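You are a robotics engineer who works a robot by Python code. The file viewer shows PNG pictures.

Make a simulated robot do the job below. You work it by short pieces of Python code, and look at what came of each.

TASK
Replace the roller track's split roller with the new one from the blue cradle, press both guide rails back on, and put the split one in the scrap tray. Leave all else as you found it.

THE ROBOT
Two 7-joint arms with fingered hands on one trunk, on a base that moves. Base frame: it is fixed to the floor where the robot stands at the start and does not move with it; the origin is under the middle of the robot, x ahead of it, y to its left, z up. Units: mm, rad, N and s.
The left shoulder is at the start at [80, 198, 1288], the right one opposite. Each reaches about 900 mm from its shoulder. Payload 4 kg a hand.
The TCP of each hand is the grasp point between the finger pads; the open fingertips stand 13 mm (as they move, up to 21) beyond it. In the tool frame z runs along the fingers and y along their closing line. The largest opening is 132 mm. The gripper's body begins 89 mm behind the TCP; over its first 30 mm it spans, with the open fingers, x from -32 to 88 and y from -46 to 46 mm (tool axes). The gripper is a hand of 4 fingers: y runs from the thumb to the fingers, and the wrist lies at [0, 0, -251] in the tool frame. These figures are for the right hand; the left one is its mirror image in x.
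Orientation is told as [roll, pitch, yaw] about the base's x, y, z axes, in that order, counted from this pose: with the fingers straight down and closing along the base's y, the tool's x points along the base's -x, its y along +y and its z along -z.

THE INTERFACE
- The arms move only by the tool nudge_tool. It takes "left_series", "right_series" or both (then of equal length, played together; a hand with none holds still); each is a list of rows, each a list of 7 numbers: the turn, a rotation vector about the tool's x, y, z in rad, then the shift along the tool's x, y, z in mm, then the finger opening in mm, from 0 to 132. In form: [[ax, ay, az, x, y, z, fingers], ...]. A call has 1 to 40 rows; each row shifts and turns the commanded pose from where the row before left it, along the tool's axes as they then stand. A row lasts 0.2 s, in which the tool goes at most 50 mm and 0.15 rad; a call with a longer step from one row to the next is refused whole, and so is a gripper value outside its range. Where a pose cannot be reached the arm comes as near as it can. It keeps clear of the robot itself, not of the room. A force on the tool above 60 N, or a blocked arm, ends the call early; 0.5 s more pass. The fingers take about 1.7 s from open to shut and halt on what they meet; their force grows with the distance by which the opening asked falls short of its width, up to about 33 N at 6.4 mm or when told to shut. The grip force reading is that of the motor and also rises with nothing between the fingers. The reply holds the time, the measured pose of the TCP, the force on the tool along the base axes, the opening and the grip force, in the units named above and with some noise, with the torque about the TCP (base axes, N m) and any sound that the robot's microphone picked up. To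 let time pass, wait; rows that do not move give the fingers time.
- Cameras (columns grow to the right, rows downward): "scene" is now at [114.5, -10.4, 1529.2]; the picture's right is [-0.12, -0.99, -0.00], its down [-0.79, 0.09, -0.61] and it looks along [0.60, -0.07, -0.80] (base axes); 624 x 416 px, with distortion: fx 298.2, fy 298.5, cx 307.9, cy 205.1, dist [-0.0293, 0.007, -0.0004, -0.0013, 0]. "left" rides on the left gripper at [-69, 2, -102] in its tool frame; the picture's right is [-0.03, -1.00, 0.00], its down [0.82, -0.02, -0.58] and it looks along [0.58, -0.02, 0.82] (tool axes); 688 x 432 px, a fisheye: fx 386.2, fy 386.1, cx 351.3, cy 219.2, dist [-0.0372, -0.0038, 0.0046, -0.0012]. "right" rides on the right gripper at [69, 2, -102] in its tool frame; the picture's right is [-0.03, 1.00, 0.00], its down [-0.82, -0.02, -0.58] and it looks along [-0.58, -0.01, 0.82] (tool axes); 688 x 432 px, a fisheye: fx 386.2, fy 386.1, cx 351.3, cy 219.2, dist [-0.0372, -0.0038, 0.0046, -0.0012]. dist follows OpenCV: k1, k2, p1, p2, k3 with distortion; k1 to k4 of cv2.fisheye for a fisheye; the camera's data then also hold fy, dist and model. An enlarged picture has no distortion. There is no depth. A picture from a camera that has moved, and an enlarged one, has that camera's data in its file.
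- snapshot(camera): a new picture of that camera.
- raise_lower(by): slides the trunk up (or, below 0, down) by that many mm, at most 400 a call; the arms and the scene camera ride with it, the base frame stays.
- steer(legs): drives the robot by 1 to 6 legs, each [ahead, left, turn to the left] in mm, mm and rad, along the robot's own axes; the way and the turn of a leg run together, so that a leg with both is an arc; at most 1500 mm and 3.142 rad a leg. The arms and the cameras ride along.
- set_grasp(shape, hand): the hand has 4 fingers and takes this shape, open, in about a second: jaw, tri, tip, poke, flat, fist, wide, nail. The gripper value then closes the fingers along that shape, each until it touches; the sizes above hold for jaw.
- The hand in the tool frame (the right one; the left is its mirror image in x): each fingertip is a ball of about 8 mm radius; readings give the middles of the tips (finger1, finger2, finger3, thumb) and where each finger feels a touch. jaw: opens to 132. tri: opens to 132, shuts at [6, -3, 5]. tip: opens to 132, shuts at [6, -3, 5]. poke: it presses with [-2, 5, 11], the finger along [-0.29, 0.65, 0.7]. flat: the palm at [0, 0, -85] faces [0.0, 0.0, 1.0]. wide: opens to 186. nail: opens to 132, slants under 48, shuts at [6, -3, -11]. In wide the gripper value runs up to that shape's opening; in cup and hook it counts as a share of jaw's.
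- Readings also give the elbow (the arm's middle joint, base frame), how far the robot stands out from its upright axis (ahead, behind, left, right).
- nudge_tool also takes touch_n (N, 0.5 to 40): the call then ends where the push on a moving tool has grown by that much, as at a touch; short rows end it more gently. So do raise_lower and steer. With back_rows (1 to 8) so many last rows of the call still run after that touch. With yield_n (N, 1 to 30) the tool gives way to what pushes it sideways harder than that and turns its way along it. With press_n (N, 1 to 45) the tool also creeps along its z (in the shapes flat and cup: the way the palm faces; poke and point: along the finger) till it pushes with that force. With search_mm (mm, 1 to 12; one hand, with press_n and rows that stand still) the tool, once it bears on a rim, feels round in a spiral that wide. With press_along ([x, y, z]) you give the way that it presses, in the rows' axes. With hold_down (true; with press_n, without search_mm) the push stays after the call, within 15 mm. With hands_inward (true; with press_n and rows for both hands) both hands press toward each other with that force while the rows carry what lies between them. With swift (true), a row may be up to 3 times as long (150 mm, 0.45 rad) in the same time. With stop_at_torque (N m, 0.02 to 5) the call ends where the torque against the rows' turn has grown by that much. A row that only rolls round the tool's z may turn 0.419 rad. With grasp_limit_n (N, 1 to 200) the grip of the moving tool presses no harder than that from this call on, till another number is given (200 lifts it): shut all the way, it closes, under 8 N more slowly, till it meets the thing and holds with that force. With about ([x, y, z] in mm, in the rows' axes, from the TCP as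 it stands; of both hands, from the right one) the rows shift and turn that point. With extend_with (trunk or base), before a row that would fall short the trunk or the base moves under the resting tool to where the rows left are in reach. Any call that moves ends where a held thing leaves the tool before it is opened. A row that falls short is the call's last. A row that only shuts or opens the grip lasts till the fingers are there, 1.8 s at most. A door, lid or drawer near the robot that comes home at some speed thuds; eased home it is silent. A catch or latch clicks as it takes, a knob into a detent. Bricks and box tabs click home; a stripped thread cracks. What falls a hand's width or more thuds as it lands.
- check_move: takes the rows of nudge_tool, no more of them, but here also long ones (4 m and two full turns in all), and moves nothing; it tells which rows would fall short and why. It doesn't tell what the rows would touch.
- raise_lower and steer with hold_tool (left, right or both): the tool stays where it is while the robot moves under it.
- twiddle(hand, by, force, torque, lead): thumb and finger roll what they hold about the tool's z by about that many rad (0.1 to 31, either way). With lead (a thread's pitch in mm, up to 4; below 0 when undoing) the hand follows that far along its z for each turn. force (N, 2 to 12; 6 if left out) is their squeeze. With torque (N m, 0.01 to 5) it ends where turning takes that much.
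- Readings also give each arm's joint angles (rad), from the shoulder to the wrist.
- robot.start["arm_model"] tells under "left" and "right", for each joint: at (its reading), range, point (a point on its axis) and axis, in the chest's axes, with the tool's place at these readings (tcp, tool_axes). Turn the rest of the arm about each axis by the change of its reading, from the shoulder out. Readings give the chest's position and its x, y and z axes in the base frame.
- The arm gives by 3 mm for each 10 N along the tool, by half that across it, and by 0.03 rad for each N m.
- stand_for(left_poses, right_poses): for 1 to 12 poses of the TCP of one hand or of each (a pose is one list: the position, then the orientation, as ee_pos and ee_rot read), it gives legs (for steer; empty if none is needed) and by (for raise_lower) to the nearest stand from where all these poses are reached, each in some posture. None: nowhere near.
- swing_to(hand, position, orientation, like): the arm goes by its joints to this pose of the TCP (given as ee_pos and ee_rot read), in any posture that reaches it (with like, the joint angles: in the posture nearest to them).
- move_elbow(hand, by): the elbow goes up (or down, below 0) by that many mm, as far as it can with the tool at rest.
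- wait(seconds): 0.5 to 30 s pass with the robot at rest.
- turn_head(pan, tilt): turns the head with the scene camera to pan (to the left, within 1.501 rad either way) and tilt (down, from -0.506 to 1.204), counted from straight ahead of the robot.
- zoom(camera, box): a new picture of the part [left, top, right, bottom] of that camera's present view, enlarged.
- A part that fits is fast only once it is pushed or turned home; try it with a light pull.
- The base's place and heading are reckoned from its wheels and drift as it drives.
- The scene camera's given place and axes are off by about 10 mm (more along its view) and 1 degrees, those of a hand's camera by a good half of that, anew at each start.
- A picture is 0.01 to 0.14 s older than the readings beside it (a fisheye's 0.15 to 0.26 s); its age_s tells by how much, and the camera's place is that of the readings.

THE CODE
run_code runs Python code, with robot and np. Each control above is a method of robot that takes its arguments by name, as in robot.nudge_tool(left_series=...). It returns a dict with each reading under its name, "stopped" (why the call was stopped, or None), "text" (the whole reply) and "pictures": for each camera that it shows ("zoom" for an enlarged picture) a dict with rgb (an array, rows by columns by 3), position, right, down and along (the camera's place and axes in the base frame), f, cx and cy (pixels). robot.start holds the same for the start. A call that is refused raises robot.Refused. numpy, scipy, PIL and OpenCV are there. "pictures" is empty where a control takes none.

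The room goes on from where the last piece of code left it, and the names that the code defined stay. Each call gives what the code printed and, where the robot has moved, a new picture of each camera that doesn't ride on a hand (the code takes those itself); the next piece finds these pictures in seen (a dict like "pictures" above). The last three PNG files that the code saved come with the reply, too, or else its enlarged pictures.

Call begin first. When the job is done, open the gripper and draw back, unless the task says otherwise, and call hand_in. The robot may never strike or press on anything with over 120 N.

Request:
begin()

```text
The code runs in /workdir/runs/start0.
time: 0.0
left_ee_pos: [309.5, 72.5, 945.0]
left_ee_rot: [0.001, 0.0, 0.0]
left_wrist_force: [0.3, -0.5, -0.1]
left_ft_torque: [0.05, 0.02, -0.02]
left_grip_width: 132.0
left_grip_force: 0.1
left_shape: jaw
left_fingertips: [[-17.4, 73.9, 4.9], [17.5, 73.8, 4.8], [18.3, -74.0, 4.8], [-17.5, -74.1, 4.9]]
left_joint angles: [-0.497, -1.086, 1.66, 1.477, 1.888, 2.817, -2.327]
left_elbow: [51.1, 207.8, 1086.9]
right_ee_pos: [400.5, -297.7, 920.9]
right_ee_rot: [0.001, 0.0, -0.001]
right_wrist_force: [-0.7, 0.1, -0.1]
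right_ft_torque: [-0.05, 0.01, 0.02]
right_grip_width: 131.9
right_grip_force: 0.1
right_shape: jaw
right_fingertips: [[18.0, 73.7, 4.9], [-17.7, 74.1, 5.4], [-17.7, -74.2, 4.6], [17.6, -74.3, 5.1]]
right_joint angles: [0.305, -0.627, 1.438, 1.243, 1.869, 2.836, -0.007]
right_elbow: [123.4, -212.8, 1059.7]
trunk travel left (down, up): [-697.0, 143.0]
robot x, y, heading: [2.6, 5.1, 0.003]
stands out: [447.0, 275.0, 345.0, 381.0]
chest position: [2.2, -0.7, 1287.5]
chest axes: [[1.0, 0.0, -0.0009], [0.0, 1.0, 0.0003], [0.0009, -0.0003, 1.0]]
head pan, tilt: [-0.119, 0.92]
at 0 s; pictures: scene
```

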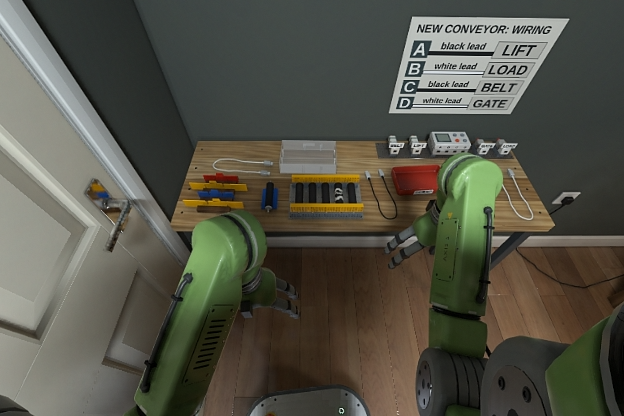

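```python
from PIL import Image
import json
print(robot.start.keys())
print(robot.start['text'])
print(robot.start['arm_model'])
def sv(p,name):
    Image.fromarray(p['rgb']).save(name)
r=robot.zoom(camera='scene',box=[275,160,380,230]); p=r['pictures']['zoom']; sv(p,'a.png'); print({k:v for k,v in p.items() if k!='rgb'}, p['rgb'].shape)
r=robot.zoom(camera='scene',box=[170,135,320,235]); sv(r['pictures']['zoom'],'b.png')
r=robot.zoom(camera='scene',box=[360,120,540,240]); sv(r['pictures']['zoom'],'c.png')
```

```text
dict_keys(['stopped', 'text', 'time', 'left_ee_pos', 'left_ee_rot', 'left_wrist_force', 'left_ft_torque', 'left_grip_width', 'left_grip_force', 'left_shape', 'left_fingertips', 'left_joint angles', 'left_elbow', 'right_ee_pos', 'right_ee_rot', 'right_wrist_force', 'right_ft_torque', 'right_grip_width', 'right_grip_force', 'right_shape', 'right_fingertips', 'right_joint angles', 'right_elbow', 'trunk travel left (down, up)', 'robot x, y, heading', 'stands out', 'chest position', 'chest axes', 'head pan, tilt', 'pictures', 'arm_model'])
time: 0.0
left_ee_pos: [309.5, 72.5, 945.0]
left_ee_rot: [0.001, 0.0, 0.0]
left_wrist_force: [0.3, -0.5, -0.1]
left_ft_torque: [0.05, 0.02, -0.02]
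left_grip_width: 132.0
left_grip_force: 0.1
left_shape: jaw
left_fingertips: [[-17.4, 73.9, 4.9], [17.5, 73.8, 4.8], [18.3, -74.0, 4.8], [-17.5, -74.1, 4.9]]
left_joint angles: [-0.497, -1.086, 1.66, 1.477, 1.888, 2.817, -2.327]
left_elbow: [51.1, 207.8, 1086.9]
right_ee_pos: [400.5, -297.7, 920.9]
right_ee_rot: [0.001, 0.0, -0.001]
right_wrist_force: [-0.7, 0.1, -0.1]
right_ft_torque: [-0.05, 0.01, 0.02]
right_grip_width: 131.9
right_grip_force: 0.1
right_shape: jaw
right_fingertips: [[18.0, 73.7, 4.9], [-17.7, 74.1, 5.4], [-17.7, -74.2, 4.6], [17.6, -74.3, 5.1]]
right_joint angles: [0.305, -0.627, 1.438, 1.243, 1.869, 2.836, -0.007]
right_elbow: [123.4, -212.8, 1059.7]
trunk travel left (down, up): [-697.0, 143.0]
robot x, y, heading: [2.6, 5.1, 0.003]
stands out: [447.0, 275.0, 345.0, 381.0]
chest position: [2.2, -0.7, 1287.5]
chest axes: [[1.0, 0.0, -0.0009], [0.0, 1.0, 0.0003], [0.0009, -0.0003, 1.0]]
head pan, tilt: [-0.119, 0.92]
{'left': {'at': [-0.49812, -1.08612, 1.65998, 1.47602, 1.8881, 2.81661, -2.326], 'range': [[-1.8675, 1.8675], [-1.15192, 2.16421], [-0.45379, 1.65806], [0.03491, 2.56563], [-2.86234, 2.86234], [-2.86234, 2.86234], [-3.00197, 3.00197]], 'point': [[78.7, 198.0, 100.2], [78.8, 197.9, 0.1], [-51.7, 268.9, -78.3], [55.1, 210.8, -199.6], [145.8, 161.5, -186.4], [307.5, 73.6, -90.6], [307.6, 73.5, -160.6]], 'axis': [[-0.0009, 0.0003, 1.0], [-0.4778, -0.8785, -0.0002], [-0.4778, -0.8785, -0.0002], [-0.4778, -0.8785, -0.0002], [-0.7791, 0.4238, -0.462], [-0.5945, 0.6308, 0.4986], [-0.0014, 0.0011, 1.0]], 'slides': [False, False, False, False, False, False, False], 'tcp': [307.8, 73.3, -341.9], 'tool_axes': [[-1.0, -0.0004, -0.0014], [-0.0004, 1.0, -0.0011], [0.0014, -0.0011, -1.0]]}, 'right': {'at': [0.30508, -0.62605, 1.43867, 1.24267, 1.86925, 2.83616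, -0.00646], 'range': [[-1.8675, 1.8675], [-1.15192, 2.16421], [-0.45379, 1.65806], [0.03491, 2.56563], [-2.86234, 2.86234], [-2.86234, 2.86234], [-3.00197, 3.00197]], 'point': [[78.7, -197.1, 100.3], [78.8, -197.1, 0.3], [-14.9, -167.6, -135.9], [125.1, -211.7, -225.1], [223.5, -242.7, -211.4], [398.5, -297.8, -114.6], [398.6, -297.9, -184.6]], 'axis': [[0.0009, -0.0003, -1.0], [-0.3004, -0.9538, 0.0], [-0.3004, -0.9538, 0.0], [-0.3004, -0.9538, 0.0], [0.8436, -0.2657, 0.4666], [0.8668, -0.006, -0.4987], [0.0017, -0.0006, -1.0]], 'slides': [False, False, False, False, False, False, False], 'tcp': [399.0, -298.0, -366.0], 'tool_axes': [[-1.0, 0.0001, -0.0017], [0.0001, 1.0, -0.0006], [0.0017, -0.0006, -1.0]]}}
{'position': array([ 114.5,  -10.4, 1529.2]), 'right': array([-1.186e-01, -9.929e-01, -2.000e-04]), 'down': array([-0.79  ,  0.0944, -0.6058]), 'along': array([ 0.6015, -0.0717, -0.7956]), 'f': 1759.4, 'cx': 195.5, 'cy': 266.5, 'age_s': 0.036} (414, 624, 3)
at 0 s; pictures: a.png, b.png, c.png
```

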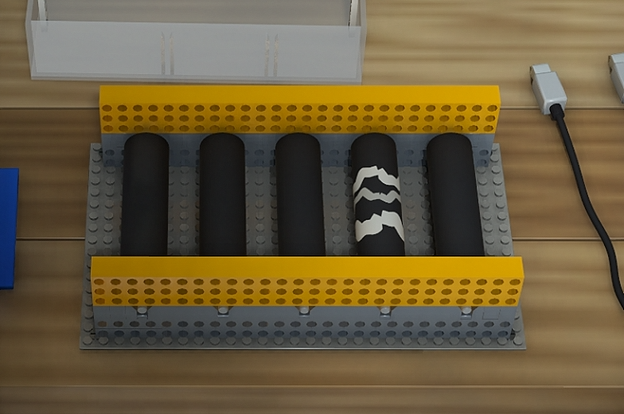

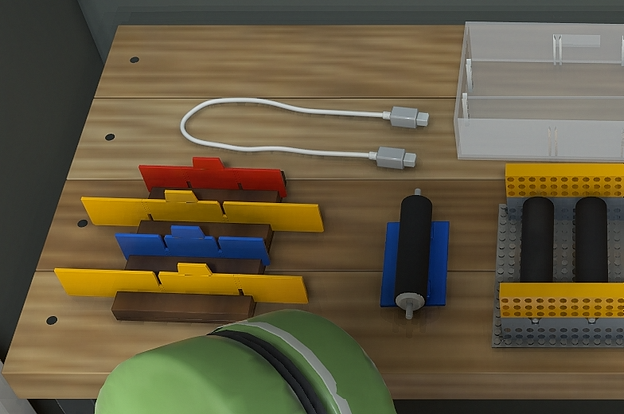

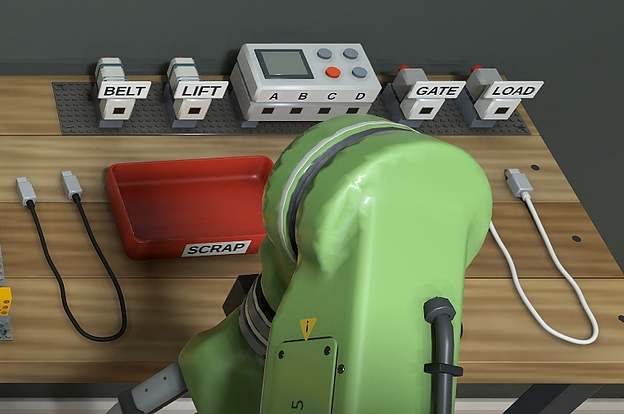

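```python
import cv2
from scipy.spatial.transform import Rotation as Rot
R0=np.diag([-1.,1,-1])
def rpy2R(r): return Rot.from_euler('xyz',r).as_matrix()@R0
def R2rpy(R): return Rot.from_matrix(R@R0.T).as_euler('xyz')
def meta(p): return {k:v for k,v in p.items() if k!='rgb'}
def snap(cam):
    return robot.snapshot(camera=cam)['pictures'][cam]
def zoom(cam,box):
    return robot.zoom(camera=cam,box=box)['pictures']['zoom']
S0=snap('scene'); print(meta(S0))
L0=snap('left'); print(meta(L0)); sv(L0,'a.png')
Rr0=snap('right'); print(meta(Rr0)); sv(Rr0,'b.png')
Z0=zoom('scene',[300,165,370,225]); sv(Z0,'c.png')
```

```text
{'position': array([ 114.5,  -10.4, 1529.2]), 'right': array([-1.186e-01, -9.929e-01, -2.000e-04]), 'down': array([-0.79  ,  0.0944, -0.6058]), 'along': array([ 0.6015, -0.0717, -0.7956]), 'f': 298.2, 'cx': 307.9, 'cy': 205.1, 'fy': 298.5, 'dist': array([-0.0293,  0.007 , -0.0004, -0.0013,  0.    ]), 'model': 'radial', 'age_s': 0.036}
{'position': array([ 379.3,   75.1, 1047.1]), 'right': array([ 0.0265, -0.9997,  0.0014]), 'down': array([-0.8163, -0.0207,  0.5772]), 'along': array([-0.577 , -0.0164, -0.8165]), 'f': 386.2, 'cx': 351.3, 'cy': 219.2, 'fy': 386.1, 'dist': array([-0.0372, -0.0038,  0.0046, -0.0012]), 'model': 'fisheye', 'age_s': 0.215}
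{'position': array([ 332. , -297.7, 1022.3]), 'right': array([2.620e-02, 9.997e-01, 5.000e-04]), 'down': array([ 0.8162, -0.0216,  0.5775]), 'along': array([ 0.5773, -0.0148, -0.8164]), 'f': 386.2, 'cx': 351.3, 'cy': 219.2, 'fy': 386.1, 'dist': array([-0.0372, -0.0038,  0.0046, -0.0012]), 'model': 'fisheye', 'age_s': 0.227}
at 0 s; pictures: a.png, b.png, c.png
```

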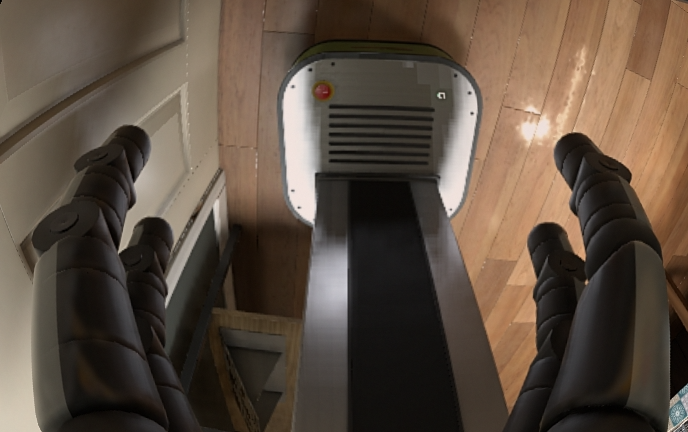

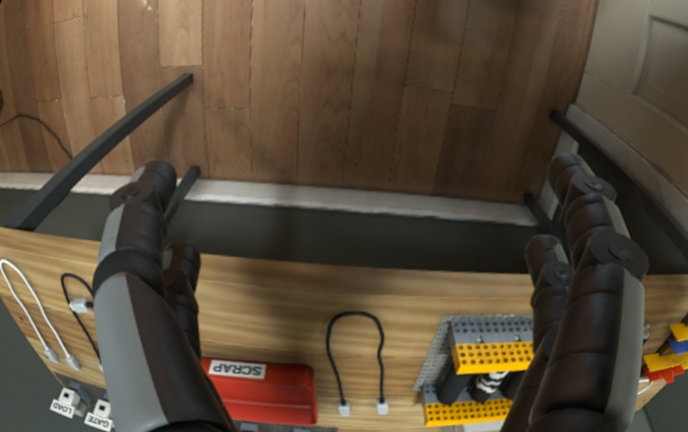

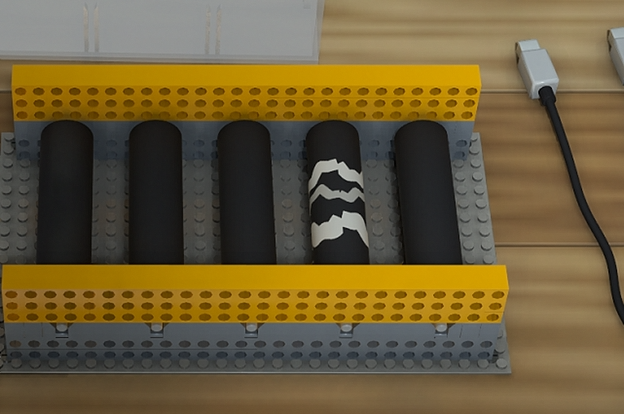

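```python
def Kof(p): return np.array([[p['f'],0,p['cx']],[0,p.get('fy',p['f']),p['cy']],[0,0,1.]])
def Rc(p): return np.array([p['right'],p['down'],p['along']]).T
def ray(p,u,v):
    m=p.get('model'); pt=np.array([[[u,v]]],float)
    if m=='fisheye': x,y=cv2.fisheye.undistortPoints(pt,Kof(p),np.array(p['dist'],float))[0,0]
    elif m=='radial': x,y=cv2.undistortPoints(pt,Kof(p),np.array(p['dist'],float))[0,0]
    else: x,y=(u-p['cx'])/p['f'],(v-p['cy'])/p.get('fy',p['f'])
    d=Rc(p)@np.array([x,y,1.]); return np.array(p['position'],float),d/np.linalg.norm(d)
def proj(p,P):
    P=np.atleast_2d(np.array(P,float)); q=(P-p['position'])@Rc(p); m=p.get('model')
    if m=='fisheye': return cv2.fisheye.projectPoints(q[:,None,:],np.zeros(3),np.zeros(3),Kof(p),np.array(p['dist'],float))[0][:,0]
    if m=='radial': return cv2.projectPoints(q,np.zeros(3),np.zeros(3),Kof(p),np.array(p['dist'],float))[0][:,0]
    return np.c_[p['cx']+p['f']*q[:,0]/q[:,2],p['cy']+p.get('fy',p['f'])*q[:,1]/q[:,2]]
def onz(p,u,v,z):
    o,d=ray(p,u,v); return o+d*(z-o[2])/d[2]
def tri(obs):
    A=np.zeros((3,3)); b=np.zeros(3); rs=[ray(*o) for o in obs]
    for o,d in rs:
        M=np.eye(3)-np.outer(d,d); A+=M; b+=M@o
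    P=np.linalg.solve(A,b)
    return P,[round(float(np.linalg.norm(np.cross(P-o,d))),1) for o,d in rs]
np.set_printoptions(precision=2,suppress=True,linewidth=160)
Zr=zoom('right',[400,300,580,432]); sv(Zr,'a.png'); print(meta(Zr),Zr['rgb'].shape)
print(meta(Z0))
```

```text
{'position': array([ 332. , -297.7, 1022.3]), 'right': array([0.03, 1.  , 0.  ]), 'down': array([ 0.82, -0.02,  0.58]), 'along': array([ 0.58, -0.01, -0.82]), 'f': 1023.2, 'cx': -132.2, 'cy': -147.3, 'age_s': 0.227} (688, 688, 3)
{'position': array([ 114.5,  -10.4, 1529.2]), 'right': array([-0.12, -0.99, -0.  ]), 'down': array([-0.79,  0.09, -0.61]), 'along': array([ 0.6 , -0.07, -0.8 ]), 'f': 2057.1, 'cx': 124.2, 'cy': 276.6, 'age_s': 0.036}
at 0 s; pictures: a.png
```

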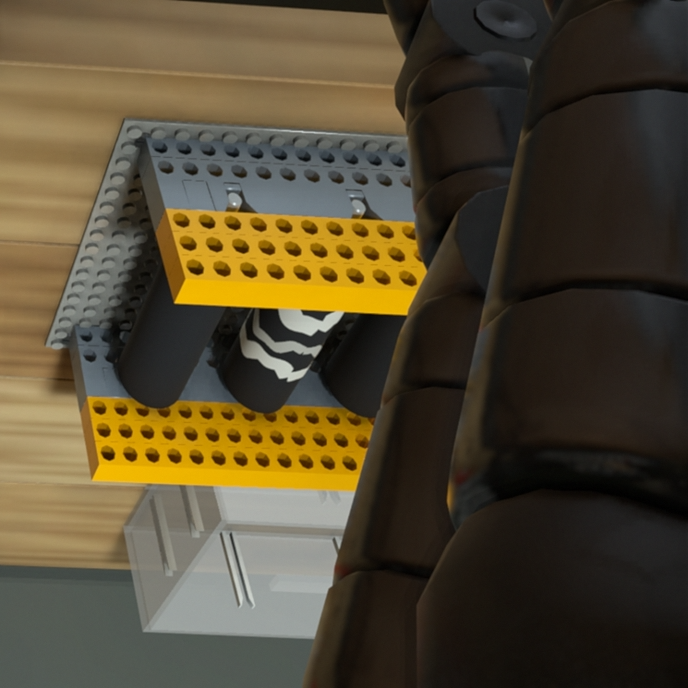

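```python
print('plate near right',tri([(Z0,511,373),(Zr,124,118)]))
print('near rail top near right',tri([(Z0,509,289),(Zr,183,276)]))
print('near rail top far right',tri([(Z0,506,265),(Zr,174,303)]))
print('near rail bottom near right',tri([(Z0,503,323),(Zr,166,208)]))
print('far rail top near right',tri([(Z0,481,86),(Zr,97,465)]))
print('far rail top far right',tri([(Z0,479,65),(Zr,92,480)]))
print('axle4',tri([(Z0,346,329),(Zr,358,209)]))
print('axle5',tri([(Z0,441,329),(Zr,234,201)]))
```

```text
plate near right (array([ 580.09, -227.89,  817.42]), [2.7, 2.7])
near rail top near right (array([ 588.74, -221.23,  864.87]), [3.4, 3.4])
near rail top far right (array([ 600.05, -222.36,  865.9 ]), [3.5, 3.5])
near rail bottom near right (array([ 586.13, -221.33,  845.29]), [3.2, 3.2])
far rail top near right (array([ 698.87, -233.78,  864.3 ]), [4.2, 4.2])
far rail top far right (array([ 710.28, -234.86,  864.59]), [4.9, 4.9])
axle4 (array([ 598.29, -159.97,  836.62]), [1.7, 1.7])
axle5 (array([ 592.26, -198.31,  837.94]), [2.1, 2.1])
at 0 s; pictures: none, as the robot has not moved
```

```python
for n,(u,v) in dict(fl=(172,231),fr=(554,231),bl=(198,141),cradle=(270,203),tray=(418,183),plL=(289,219),plR=(364,219)).items():
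    print(n,onz(S0,u,v,815))
yw=-0.119
for name,(lp,rp) in dict(
  a=([[640,-110,860,0,0,yw+np.pi/2]],[[640,-110,860,0,0,yw+np.pi/2]]),
  b=([[640,-110,860,0,0,yw-np.pi/2]],[[710,-110,860,0,0,yw+np.pi/2],[660,-170,840,0,0,yw],[670,-440,860,0,0,yw],[670,70,860,0,0,yw]]),
  ).items():
    try:
        r=robot.stand_for(left_poses=lp,right_poses=rp); print(name,r['text'])
    except Exception as e: print(e)
r=robot.check_move(right_series=[[0,0,0,0,0,-80,132],[0,0,0.5,-200,100,0,132],[0,0,0,-50,0,0,132]]); print(r['text']); print(r.keys())
```

```text
fl [608.51 318.75 815.  ]
fr [ 477.15 -767.13  815.  ]
bl [990.52 285.09 815.  ]
cradle [676.    38.18 815.  ]
tray [ 700.8  -436.01  815.  ]
plL [610.6 -14.2 815. ]
plR [ 584.58 -230.96  815.  ]
a legs: [[150.0, -75.0, 0.0]]
by: 0.0
b legs: [[150.0, 0.0, 0.0]]
by: -100.0
right hand would fall short: row 1, 2 (row 1: joint 3, 6 at its end (1 is at the shoulder); short by 48.0 mm and 0.0 rad; another posture of the arm reaches the last pose; with extend_with the robot looks for a place from which the rows are in reach)
right fingertips at the last pose, as now bent (base frame): [[663.0, -149.0, 996.0], [695.0, -166.0, 996.0], [624.0, -296.0, 996.0], [592.0, -279.0, 996.0]]
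dict_keys(['stopped', 'text', 'right hand would fall short', 'right fingertips at the last pose, as now bent (base frame)', 'pictures'])
at 0 s; pictures: scene
```

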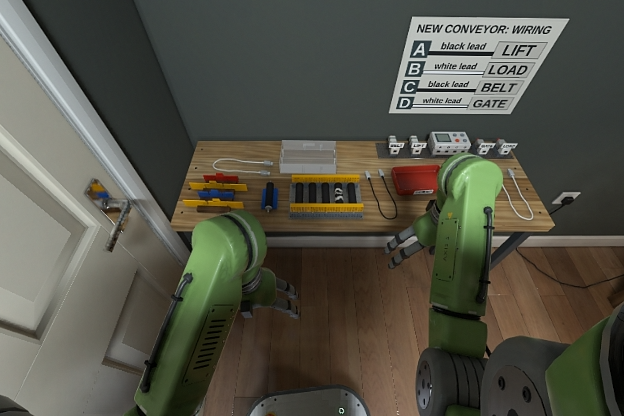

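```python
from scipy.optimize import least_squares
AM=robot.start['arm_model']
def fk(h,q,pts=False):
    m=AM[h]; R=np.eye(3); t=np.zeros(3); P=[]
    for i in range(7):
        a=np.array(m['axis'][i]); a=a/np.linalg.norm(a); p=np.array(m['point'][i])
        P.append(R@p+t)
        Ri=Rot.from_rotvec(a*(q[i]-m['at'][i])).as_matrix()
        t=R@(p-Ri@p)+t; R=R@Ri
    T=R@np.array(m['tcp'])+t; RT=R@np.array(m['tool_axes']).T
    return (T,RT,np.array(P)) if pts else (T,RT)
def ik(h,p,R,q0=None,n=1):
    m=AM[h]; rg=np.array(m['range']); out=[]
    rng=np.random.default_rng(0)
    for k in range(n):
        q=np.array(m['at'] if q0 is None else q0) if k==0 else rng.uniform(rg[:,0],rg[:,1])
        q=np.clip(q,rg[:,0]+1e-3,rg[:,1]-1e-3); qq=q.copy()
        def f(x):
            T,RT=fk(h,x); return np.r_[(T-p)/100,Rot.from_matrix(RT@R.T).as_rotvec()*3,0.005*(x-qq)]
        s=least_squares(f,q,bounds=(rg[:,0],rg[:,1]),max_nfev=60)
        e=np.linalg.norm(s.fun[:6]); mg=np.min(np.minimum(s.x-rg[:,0],rg[:,1]-s.x))
        out.append((e,mg,s.x))
    return out
# chest-frame reach test
for cz in (1287,1340,1230):
  for X in (400,460,520):
    s=''
    for h,Y,yaw,z in [('right',0,np.pi/2,860),('right',0,-np.pi/2,860),('right',-50,0,840),('right',170,0,840),('right',-320,0,860),('right',0,0,950),('left',60,np.pi/2,840),('left',60,-np.pi/2,840),('left',60,np.pi,840)]:
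        o=ik(h,np.array([X,Y,z-cz]),rpy2R([0,0,yaw]))[0]
        s+=' | %.2f %.2f'%(o[0],o[1])
    print(cz,X,s)
```

```text
1287 400  | 0.00 0.39 | 0.00 0.00 | 0.00 0.26 | 0.00 0.51 | 0.00 0.27 | 0.00 0.00 | 0.00 0.22 | 0.73 0.00 | 0.00 0.00
1287 460  | 0.00 0.44 | 0.00 0.00 | 0.00 0.36 | 0.00 0.51 | 0.00 0.32 | 0.00 0.00 | 0.00 0.33 | 0.79 0.00 | 0.00 0.15
1287 520  | 0.00 0.53 | 0.00 0.32 | 0.00 0.48 | 0.00 0.40 | 0.00 0.41 | 0.00 0.00 | 0.00 0.46 | 0.79 0.00 | 0.00 0.37
1340 400  | 0.00 0.54 | 0.00 0.29 | 0.00 0.55 | 0.00 0.44 | 0.00 0.53 | 0.00 0.00 | 0.00 0.55 | 0.53 0.00 | 0.00 0.49
1340 460  | 0.00 0.51 | 0.00 0.28 | 0.00 0.52 | 0.00 0.38 | 0.00 0.56 | 0.00 0.00 | 0.00 0.52 | 0.56 0.00 | 0.00 0.56
1340 520  | 0.00 0.46 | 0.00 0.24 | 0.00 0.46 | 0.00 0.28 | 0.00 0.51 | 0.00 0.22 | 0.00 0.47 | 0.66 0.00 | 0.00 0.49
1230 400  | 0.00 0.20 | 0.00 0.00 | 0.00 0.00 | 0.00 0.18 | 0.00 0.05 | 0.29 0.00 | 0.00 0.00 | 0.97 0.00 | 0.00 0.00
1230 460  | 0.00 0.25 | 0.00 0.00 | 0.00 0.00 | 0.00 0.38 | 0.00 0.08 | 0.01 0.00 | 0.00 0.00 | 1.06 0.00 | 0.00 0.00
1230 520  | 0.00 0.33 | 0.00 0.00 | 0.00 0.16 | 0.00 0.55 | 0.00 0.15 | 0.00 0.00 | 0.00 0.05 | 0.99 0.00 | 0.00 0.00
at 0 s; pictures: none, as the robot has not moved
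```

```python
ST={}
def upd(r):
    ST.update({k:v for k,v in r.items() if k not in('pictures',)}); return r
r=upd(robot.raise_lower(by=80))
r=upd(robot.steer(legs=[[0,0,-0.12],[195,-45,0]]))
print(r['text'])
r=upd(robot.turn_head(pan=0,tilt=1.1))
```

```text
time: 4.4
left_ee_pos: [506.5, -33.8, 1025.5]
left_ee_rot: [0.0, 0.002, -0.12]
left_wrist_force: [-0.2, -0.4, 0.7]
left_ft_torque: [0.01, -0.02, -0.04]
left_grip_width: 132.0
left_grip_force: 0.1
left_shape: jaw
left_fingertips: [[-17.4, 73.9, 4.9], [17.5, 73.8, 4.8], [18.3, -74.0, 4.8], [-17.5, -74.1, 4.9]]
left_joint angles: [-0.497, -1.096, 1.677, 1.47, 1.885, 2.82, -2.328]
left_elbow: [271.0, 132.7, 1166.4]
right_ee_pos: [553.5, -412.5, 1000.1]
right_ee_rot: [-0.001, 0.002, -0.121]
right_wrist_force: [0.0, -0.5, 1.3]
right_ft_torque: [-0.01, -0.02, 0.0]
right_grip_width: 131.9
right_grip_force: 0.1
right_shape: jaw
right_fingertips: [[18.0, 73.7, 4.9], [-17.7, 74.1, 5.4], [-17.7, -74.2, 4.6], [17.6, -74.3, 5.1]]
right_joint angles: [0.305, -0.635, 1.461, 1.229, 1.869, 2.836, -0.007]
right_elbow: [286.8, -296.0, 1140.1]
trunk travel left (down, up): [-775.0, 65.0]
robot x, y, heading: [191.5, -70.6, -0.122]
stands out: [448.0, 275.0, 345.0, 382.0]
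chest position: [192.3, -69.1, 1364.4]
chest axes: [[0.9928, -0.1201, -0.002], [0.1201, 0.9928, 0.0007], [0.0019, -0.0009, 1.0]]
head pan, tilt: [-0.119, 0.92]
at 6 s; pictures: scene
```

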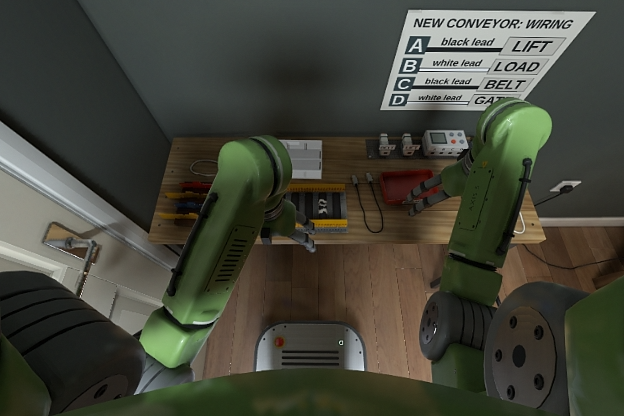

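```python
WY=-0.12; WO=np.array([190.,-70,0]); WR=Rot.from_euler('z',WY).as_matrix()
def toW(p): return WR.T@(np.array(p,float)-WO)
def toB(p): return WR@np.array(p,float)+WO
def pW(p):
    q=dict(p); q['position']=toW(p['position'])
    for k in('right','down','along'): q[k]=WR.T@np.array(p[k])
    return q
def snap(cam): return pW(robot.snapshot(camera=cam)['pictures'][cam])
def zoom(cam,box): return pW(robot.zoom(camera=cam,box=[int(b) for b in box])['pictures']['zoom'])
def pose(h): return toW(ST[h+'_ee_pos']), WR.T@rpy2R(ST[h+'_ee_rot'])
GR={'left':132,'right':132}
def rows_to(p0,Ra,p1,Rb,g,step=35,astep=0.12,n=None,g0=None):
    rv=Rot.from_matrix(Ra.T@Rb).as_rotvec(); d=np.array(p1,float)-p0
    if n is None: n=max(1,int(np.ceil(max(np.linalg.norm(d)/step,np.linalg.norm(rv)/astep))))
    rows=[]; R=Ra.copy()
    for i in range(n):
        gg=g if g0 is None else g0+(g-g0)*(i+1)/n
        rows.append([*map(float,rv/n),*map(float,R.T@d/n),float(gg)]); R=R@Rot.from_rotvec(rv/n).as_matrix()
    return rows
def show(h):
    p,R=pose(h)
    print(h,'p',p,'rpy',np.round(R2rpy(R),3).tolist(),'F',WR.T@np.array(ST[h+'_wrist_force']),'T',WR.T@np.array(ST[h+'_ft_torque']),'w',ST[h+'_grip_width'],'gf',ST[h+'_grip_force'],'stop',ST['stopped'])
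KNOWN=('time','left_ee','right_ee','left_wrist','right_wrist','left_ft','right_ft','left_grip','right_grip','left_shape','right_shape','left_fingertips','right_fingertips','left_joint','right_joint','left_elbow','right_elbow','trunk travel','robot x','stands out','chest','head pan')
def extra(r):
    for l in r['text'].split('\n'):
        if not l.startswith(KNOWN): print('   >>',l)
def goto(h,p=None,rpy=None,g=None,d=None,step=35,astep=0.12,check=True,quiet=False,hold=0,**kw):
    p0,Ra=pose(h)
    p1=p0 if p is None else np.array(p,float)
    if d is not None: p1=p1+np.array(d,float)
    Rb=Ra if rpy is None else (rpy if np.ndim(rpy)==2 else rpy2R(rpy))
    if g is not None: GR[h]=g
    rows=rows_to(p0,Ra,p1,Rb,GR[h],step,astep)+[[0,0,0,0,0,0,float(GR[h])]]*hold
    if check:
        c=robot.check_move(**{h+'_series':rows})
        if 'fall short' in c['text']: print(c['text']); raise RuntimeError('short')
    r=upd(robot.nudge_tool(**{h+'_series':rows},**kw))
    if not quiet: show(h)
    extra(r); return r
show('left');show('right')
goto('left',[380,260,1000],[0,0,np.pi/2])
goto('right',[450,-20,985],[0,0,0])
A=snap('right'); sv(A,'a.png'); print(meta(A))
```

```text
left p [ 309.5    74.59 1024.1 ] rpy [0.0, 0.002, 0.0] F [0.54 0.57 0.1 ] T [ 0.04  0.02 -0.04] w 132.0 gf 0.1 stop None
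right p [ 399.89 -297.47 1001.8 ] rpy [-0.001, 0.002, -0.001] F [ 0.02 -1.   -1.  ] T [0.02 0.01 0.  ] w 131.9 gf 0.2 stop None
left hand would fall short: row 13, 14 (row 13: the arm would meet the robot's body; short by 14.0 mm and 0.105 rad; the last pose is in reach with the trunk moved by 50.0 mm; with extend_with the robot looks for a place from which the rows are in reach)
left fingertips at the last pose, as now bent (base frame): [[526.0, 169.0, 996.0], [522.0, 133.0, 996.0], [669.0, 116.0, 997.0], [673.0, 152.0, 997.0]]
Traceback (most recent call last):
  File "code8", line 42, in <module>
    goto('left',[380,260,1000],[0,0,np.pi/2])
    ~~~~^^^^^^^^^^^^^^^^^^^^^^^^^^^^^^^^^^^^^
  File "code8", line 37, in goto
    if 'fall short' in c['text']: print(c['text']); raise RuntimeError('short')
                                                    ^^^^^^^^^^^^^^^^^^^^^^^^^^^
RuntimeError: short
at 6 s; pictures: scene
```

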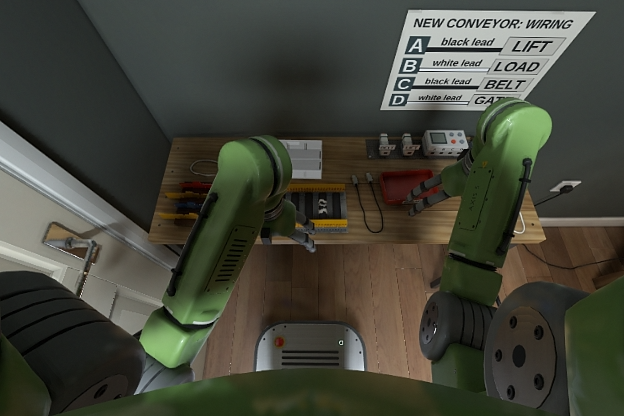

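```python
goto('left',[440,250,985],[0,0,np.pi/2])
print(toW(ST['left_elbow']),ST['left_joint angles'])
goto('right',[450,-20,985],[0,0,0])
A=snap('right'); sv(A,'a.png'); print(meta(A))
B=snap('left'); sv(B,'b.png')
```

```text
left p [438.17 250.46 984.9 ] rpy [-0.0, -0.003, 1.571] F [-0.17  0.58  1.4 ] T [ 0.02  0.03 -0.04] w 132.0 gf 0.1 stop None
   >> left joints allow a turn about the tool's z of: [1.92, -4.363]
[ 145.81  207.45 1146.6 ] [0.14, -0.517, 1.367, 1.143, 2.04, 2.641, -1.237]
right p [447.21 -18.3  985.9 ] rpy [-0.001, 0.002, -0.001] F [0.3  0.04 0.3 ] T [-0.01 -0.    0.01] w 131.9 gf 0.1 stop None
   >> right joints allow a turn about the tool's z of: [2.269, -4.189]
{'position': array([ 379.65,  -17.68, 1087.8 ]), 'right': array([ 0.03,  1.  , -0.  ]), 'down': array([ 0.82, -0.02,  0.58]), 'along': array([ 0.58, -0.02, -0.82]), 'f': 386.2, 'cx': 351.3, 'cy': 219.2, 'fy': 386.1, 'dist': array([-0.04, -0.  ,  0.  , -0.  ]), 'model': 'fisheye', 'age_s': 0.233}
at 12 s; pictures: scene, a.png, b.png
```

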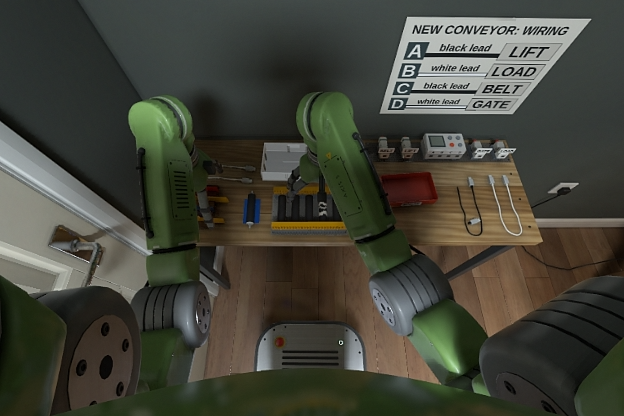

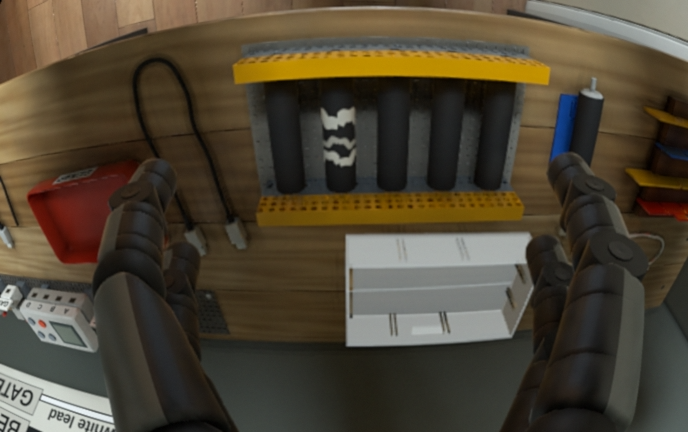

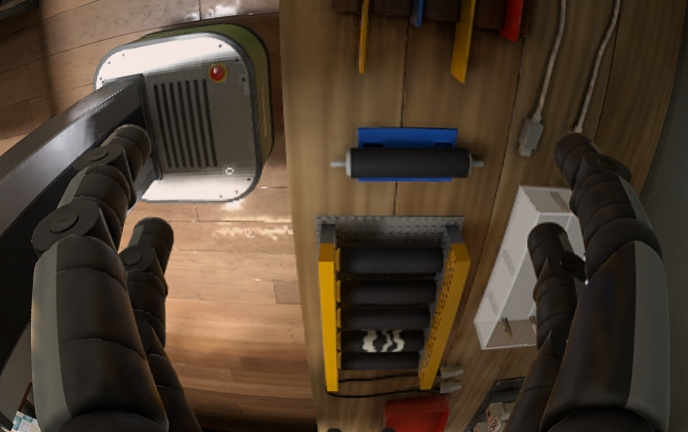

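```python
A1=zoom('right',[220,20,400,240]); sv(A1,'a.png')
A2=zoom('right',[430,20,630,240]); sv(A2,'b.png')
B1=zoom('left',[305,110,495,300]); sv(B1,'c.png')
print(A1['rgb'].shape,A2['rgb'].shape,B1['rgb'].shape)
```

```text
(688, 688, 3) (688, 688, 3) (688, 688, 3)
at 12 s; pictures: a.png, b.png, c.png
```

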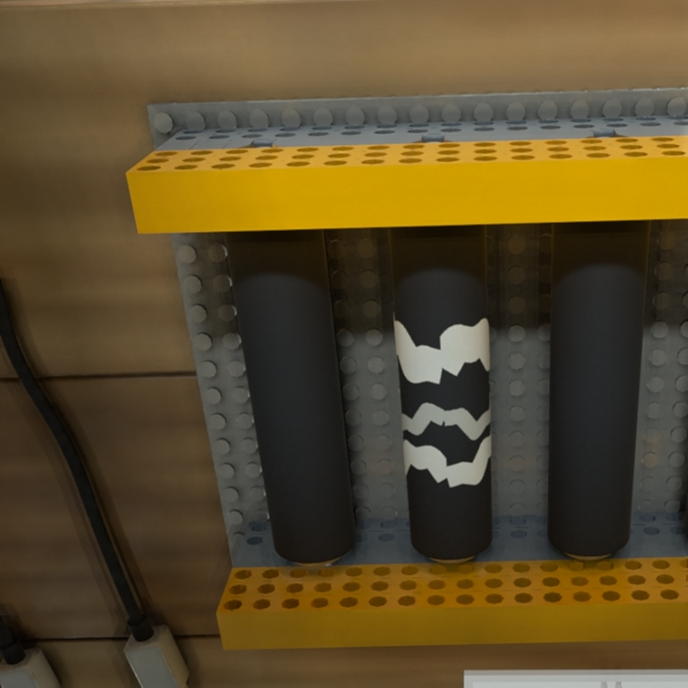

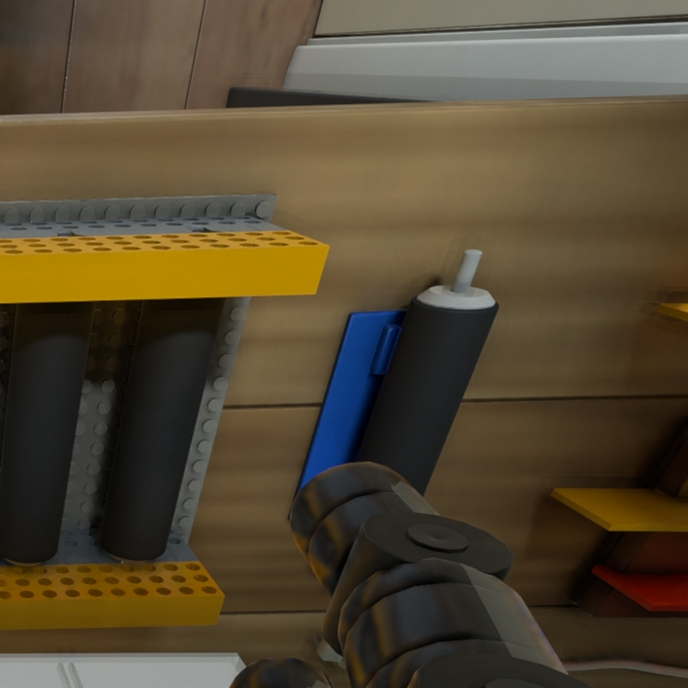

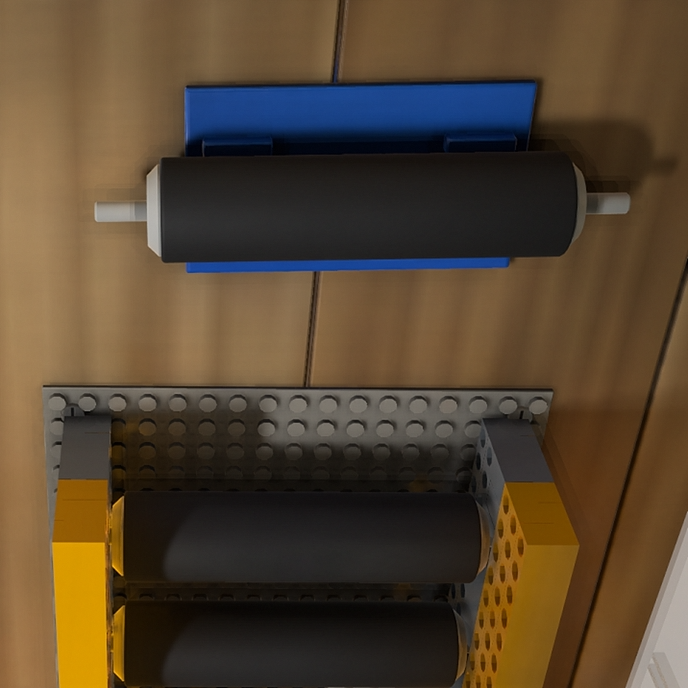

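```python
B2=zoom('left',[300,230,480,410]); sv(B2,'a.png')
S1=zoom('scene',[235,170,360,250]); sv(S1,'b.png')
```

```text
at 12 s; pictures: a.png, b.png
```

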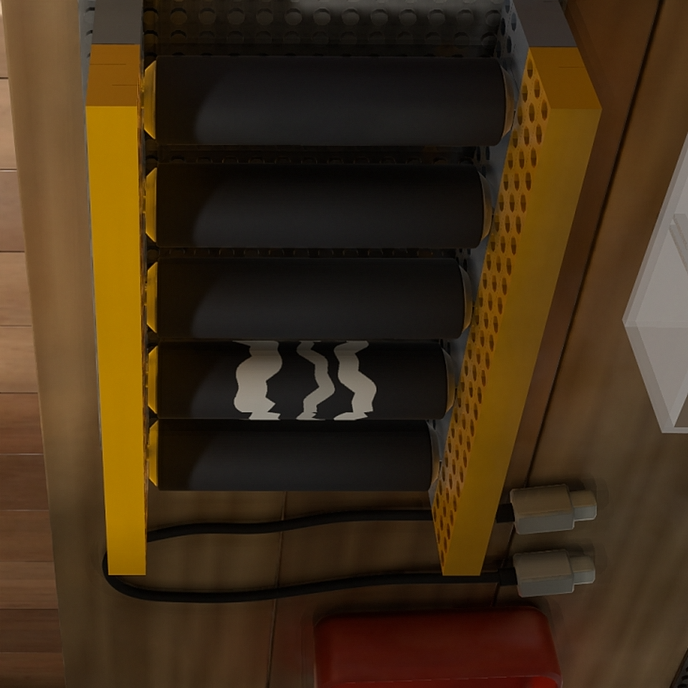

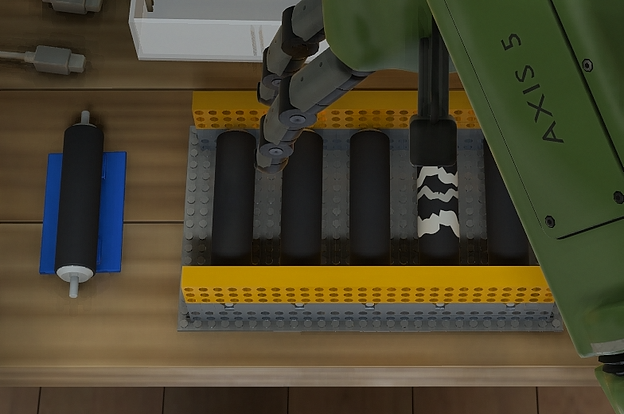

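```python
def tag(p,h):
    p['tp'],p['tR']=pose(h); p['hand']=h; return p
for p in (A,A1,A2): tag(p,'right')
for p in (B,B1,B2): tag(p,'left')
def zat(h,pts,m=15,full=None):
    f=snap(h) if full is None else full
    uv=proj(f,pts); lo=uv.min(0)-m; hi=uv.max(0)+m
    box=[max(0,lo[0]),max(0,lo[1]),min(688,hi[0]),min(432,hi[1])]
    return tag(zoom(h,box),h)
print(tri([(A2,329,245),(B1,53,542)]),tri([(A2,316,294),(B1,106,542)]),tri([(A2,224,594),(B1,527,545)]),tri([(A2,218,624),(B1,579,545)]))
print(tri([(A1,126,172),(B2,109,575)]),tri([(A1,137,233),(B2,145,574)]),tri([(A1,218,611),(B2,443,575)]),tri([(A1,223,649),(B2,480,575)]))
print(tri([(A2,276,194),(B1,44,386)]),tri([(A2,473,253),(B1,95,212)]))
goto('right',[390,0,955],[0,0,0])
C=tag(snap('right'),'right'); sv(C,'a.png')
```

```text
(array([419.72, 112.77, 855.41]), [5.0, 5.0]) (array([432.16, 113.01, 855.54]), [4.8, 4.8]) (array([532.11, 112.6 , 854.06]), [3.3, 3.3]) (array([544.41, 113.31, 854.6 ]), [3.2, 3.2])
(array([420.88, -90.58, 860.39]), [3.0, 3.0]) (array([432.92, -91.04, 859.83]), [3.1, 3.1]) (array([531.52, -90.98, 858.96]), [1.6, 1.6]) (array([544.32, -91.89, 858.4 ]), [1.7, 1.7])
(array([414.38, 121.19, 802.15]), [5.4, 5.4]) (array([429.65, 180.32, 816.2 ]), [6.2, 6.2])
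right p [389.26   0.3  955.6 ] rpy [-0.001, 0.002, -0.001] F [-0.24  1.18 -1.  ] T [-0.03 -0.    0.01] w 131.9 gf 0.2 stop None
   >> right joints allow a turn about the tool's z of: [2.094, -4.363]
at 14 s; pictures: scene, a.png
```

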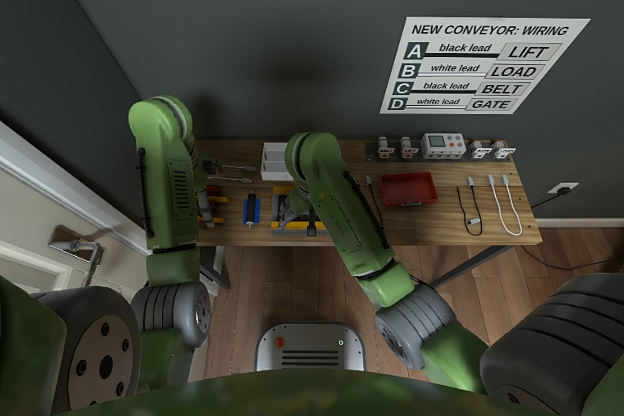

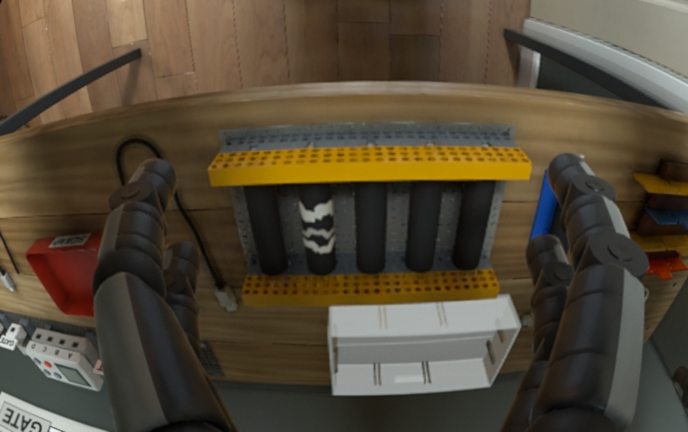

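```python
C1=tag(zoom('right',[195,115,395,315]),'right'); sv(C1,'a.png')
C2=tag(zoom('right',[360,110,560,310]),'right'); sv(C2,'b.png')
goto('right',[480,-70,965],[0,0,np.pi/2])
D=tag(snap('right'),'right'); sv(D,'c.png')
```

```text
right p [482.8  -71.22 963.9 ] rpy [0.001, -0.007, 1.573] F [ 0.41 -0.86 -0.7 ] T [-0.02 -0.03  0.01] w 131.9 gf 0.1 stop None
   >> right joints allow a turn about the tool's z of: [4.014, -2.443]
at 17 s; pictures: scene, a.png, b.png, c.png
```

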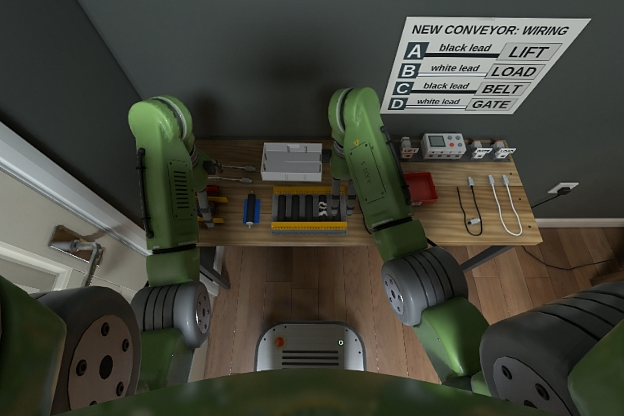

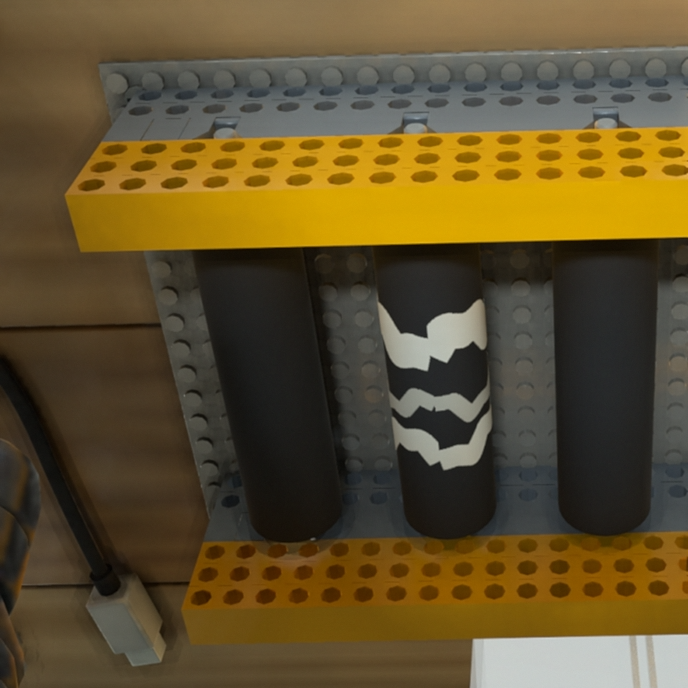

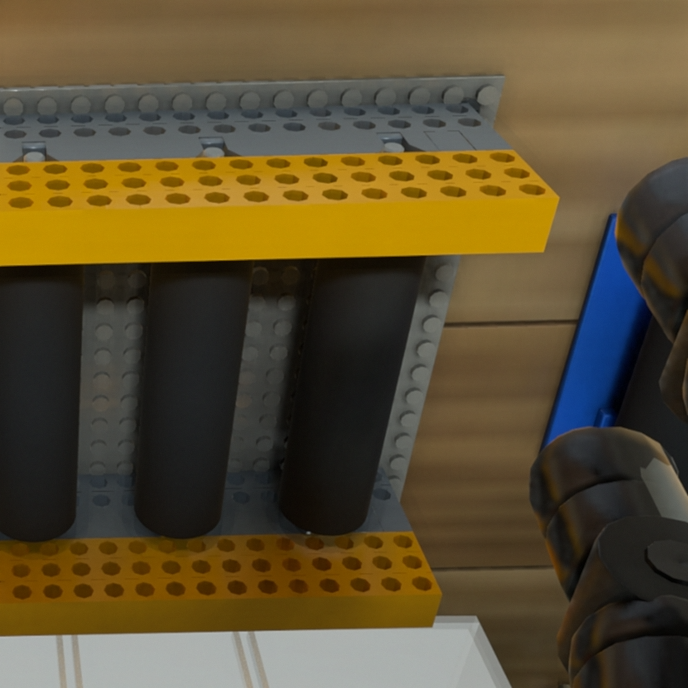

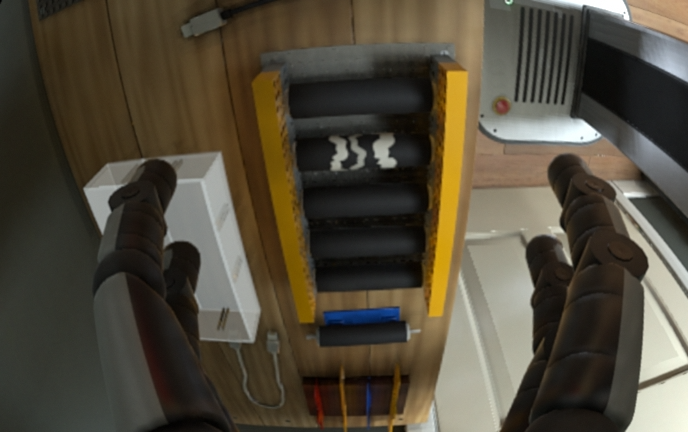

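```python
D1=tag(zoom('right',[245,25,475,215]),'right'); sv(D1,'a.png')
D2=tag(zoom('right',[270,190,460,370]),'right'); sv(D2,'b.png')
goto('left',[440,290,985],[0,0,np.pi/2])
goto('right',[500,0,965],[0,0,np.pi])
E=tag(snap('right'),'right'); sv(E,'c.png')
```

```text
left p [440.63 288.52 985.8 ] rpy [0.0, 0.008, 1.571] F [ 0.26  0.33 -0.6 ] T [ 0.01  0.02 -0.02] w 132.0 gf 0.0 stop None
   >> left joints allow a turn about the tool's z of: [1.745, -4.538]
right p [498.89  -0.88 964.6 ] rpy [0.006, 0.002, -3.138] F [-0.86 -0.41 -0.6 ] T [ 0.01 -0.01  0.02] w 131.9 gf 0.0 stop None
   >> right joints allow a turn about the tool's z of: [5.411, -1.222]
at 21 s; pictures: scene, a.png, b.png, c.png
```

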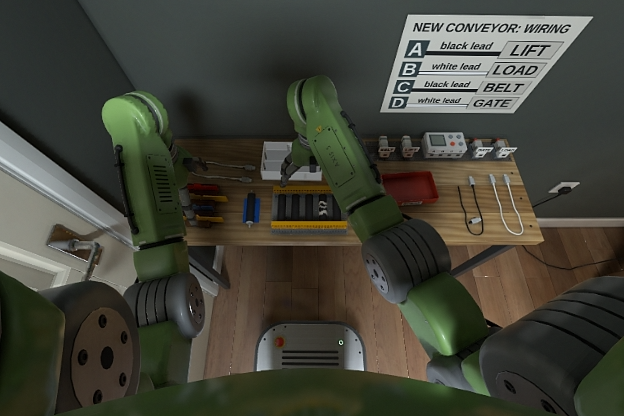

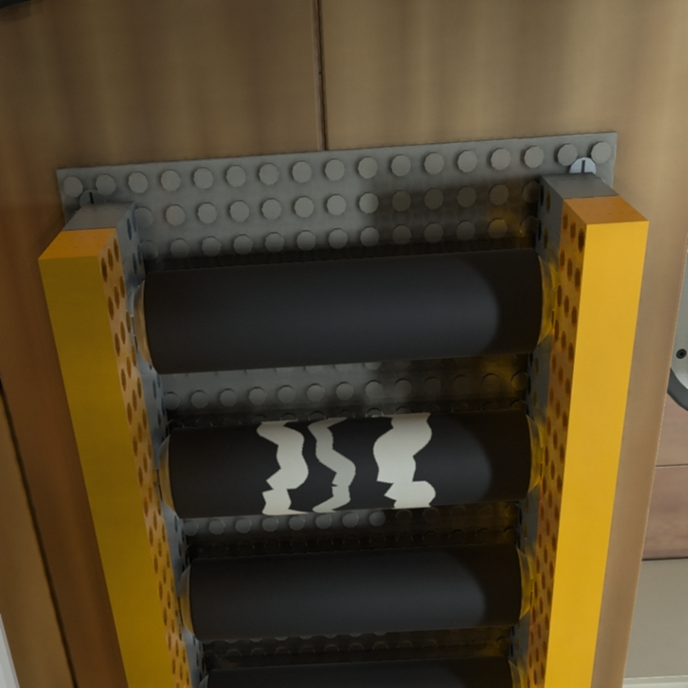

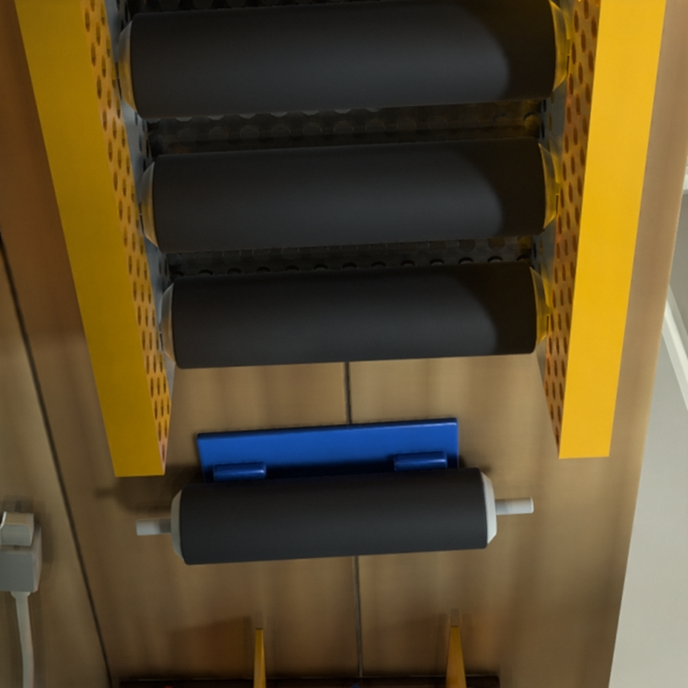

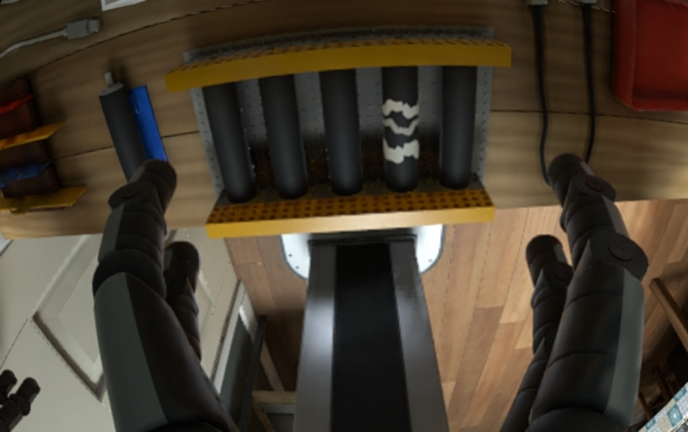

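```python
E1=tag(zoom('right',[140,30,360,250]),'right'); sv(E1,'a.png')
E2=tag(zoom('right',[320,15,540,235]),'right'); sv(E2,'b.png')
```

```text
at 21 s; pictures: a.png, b.png
```

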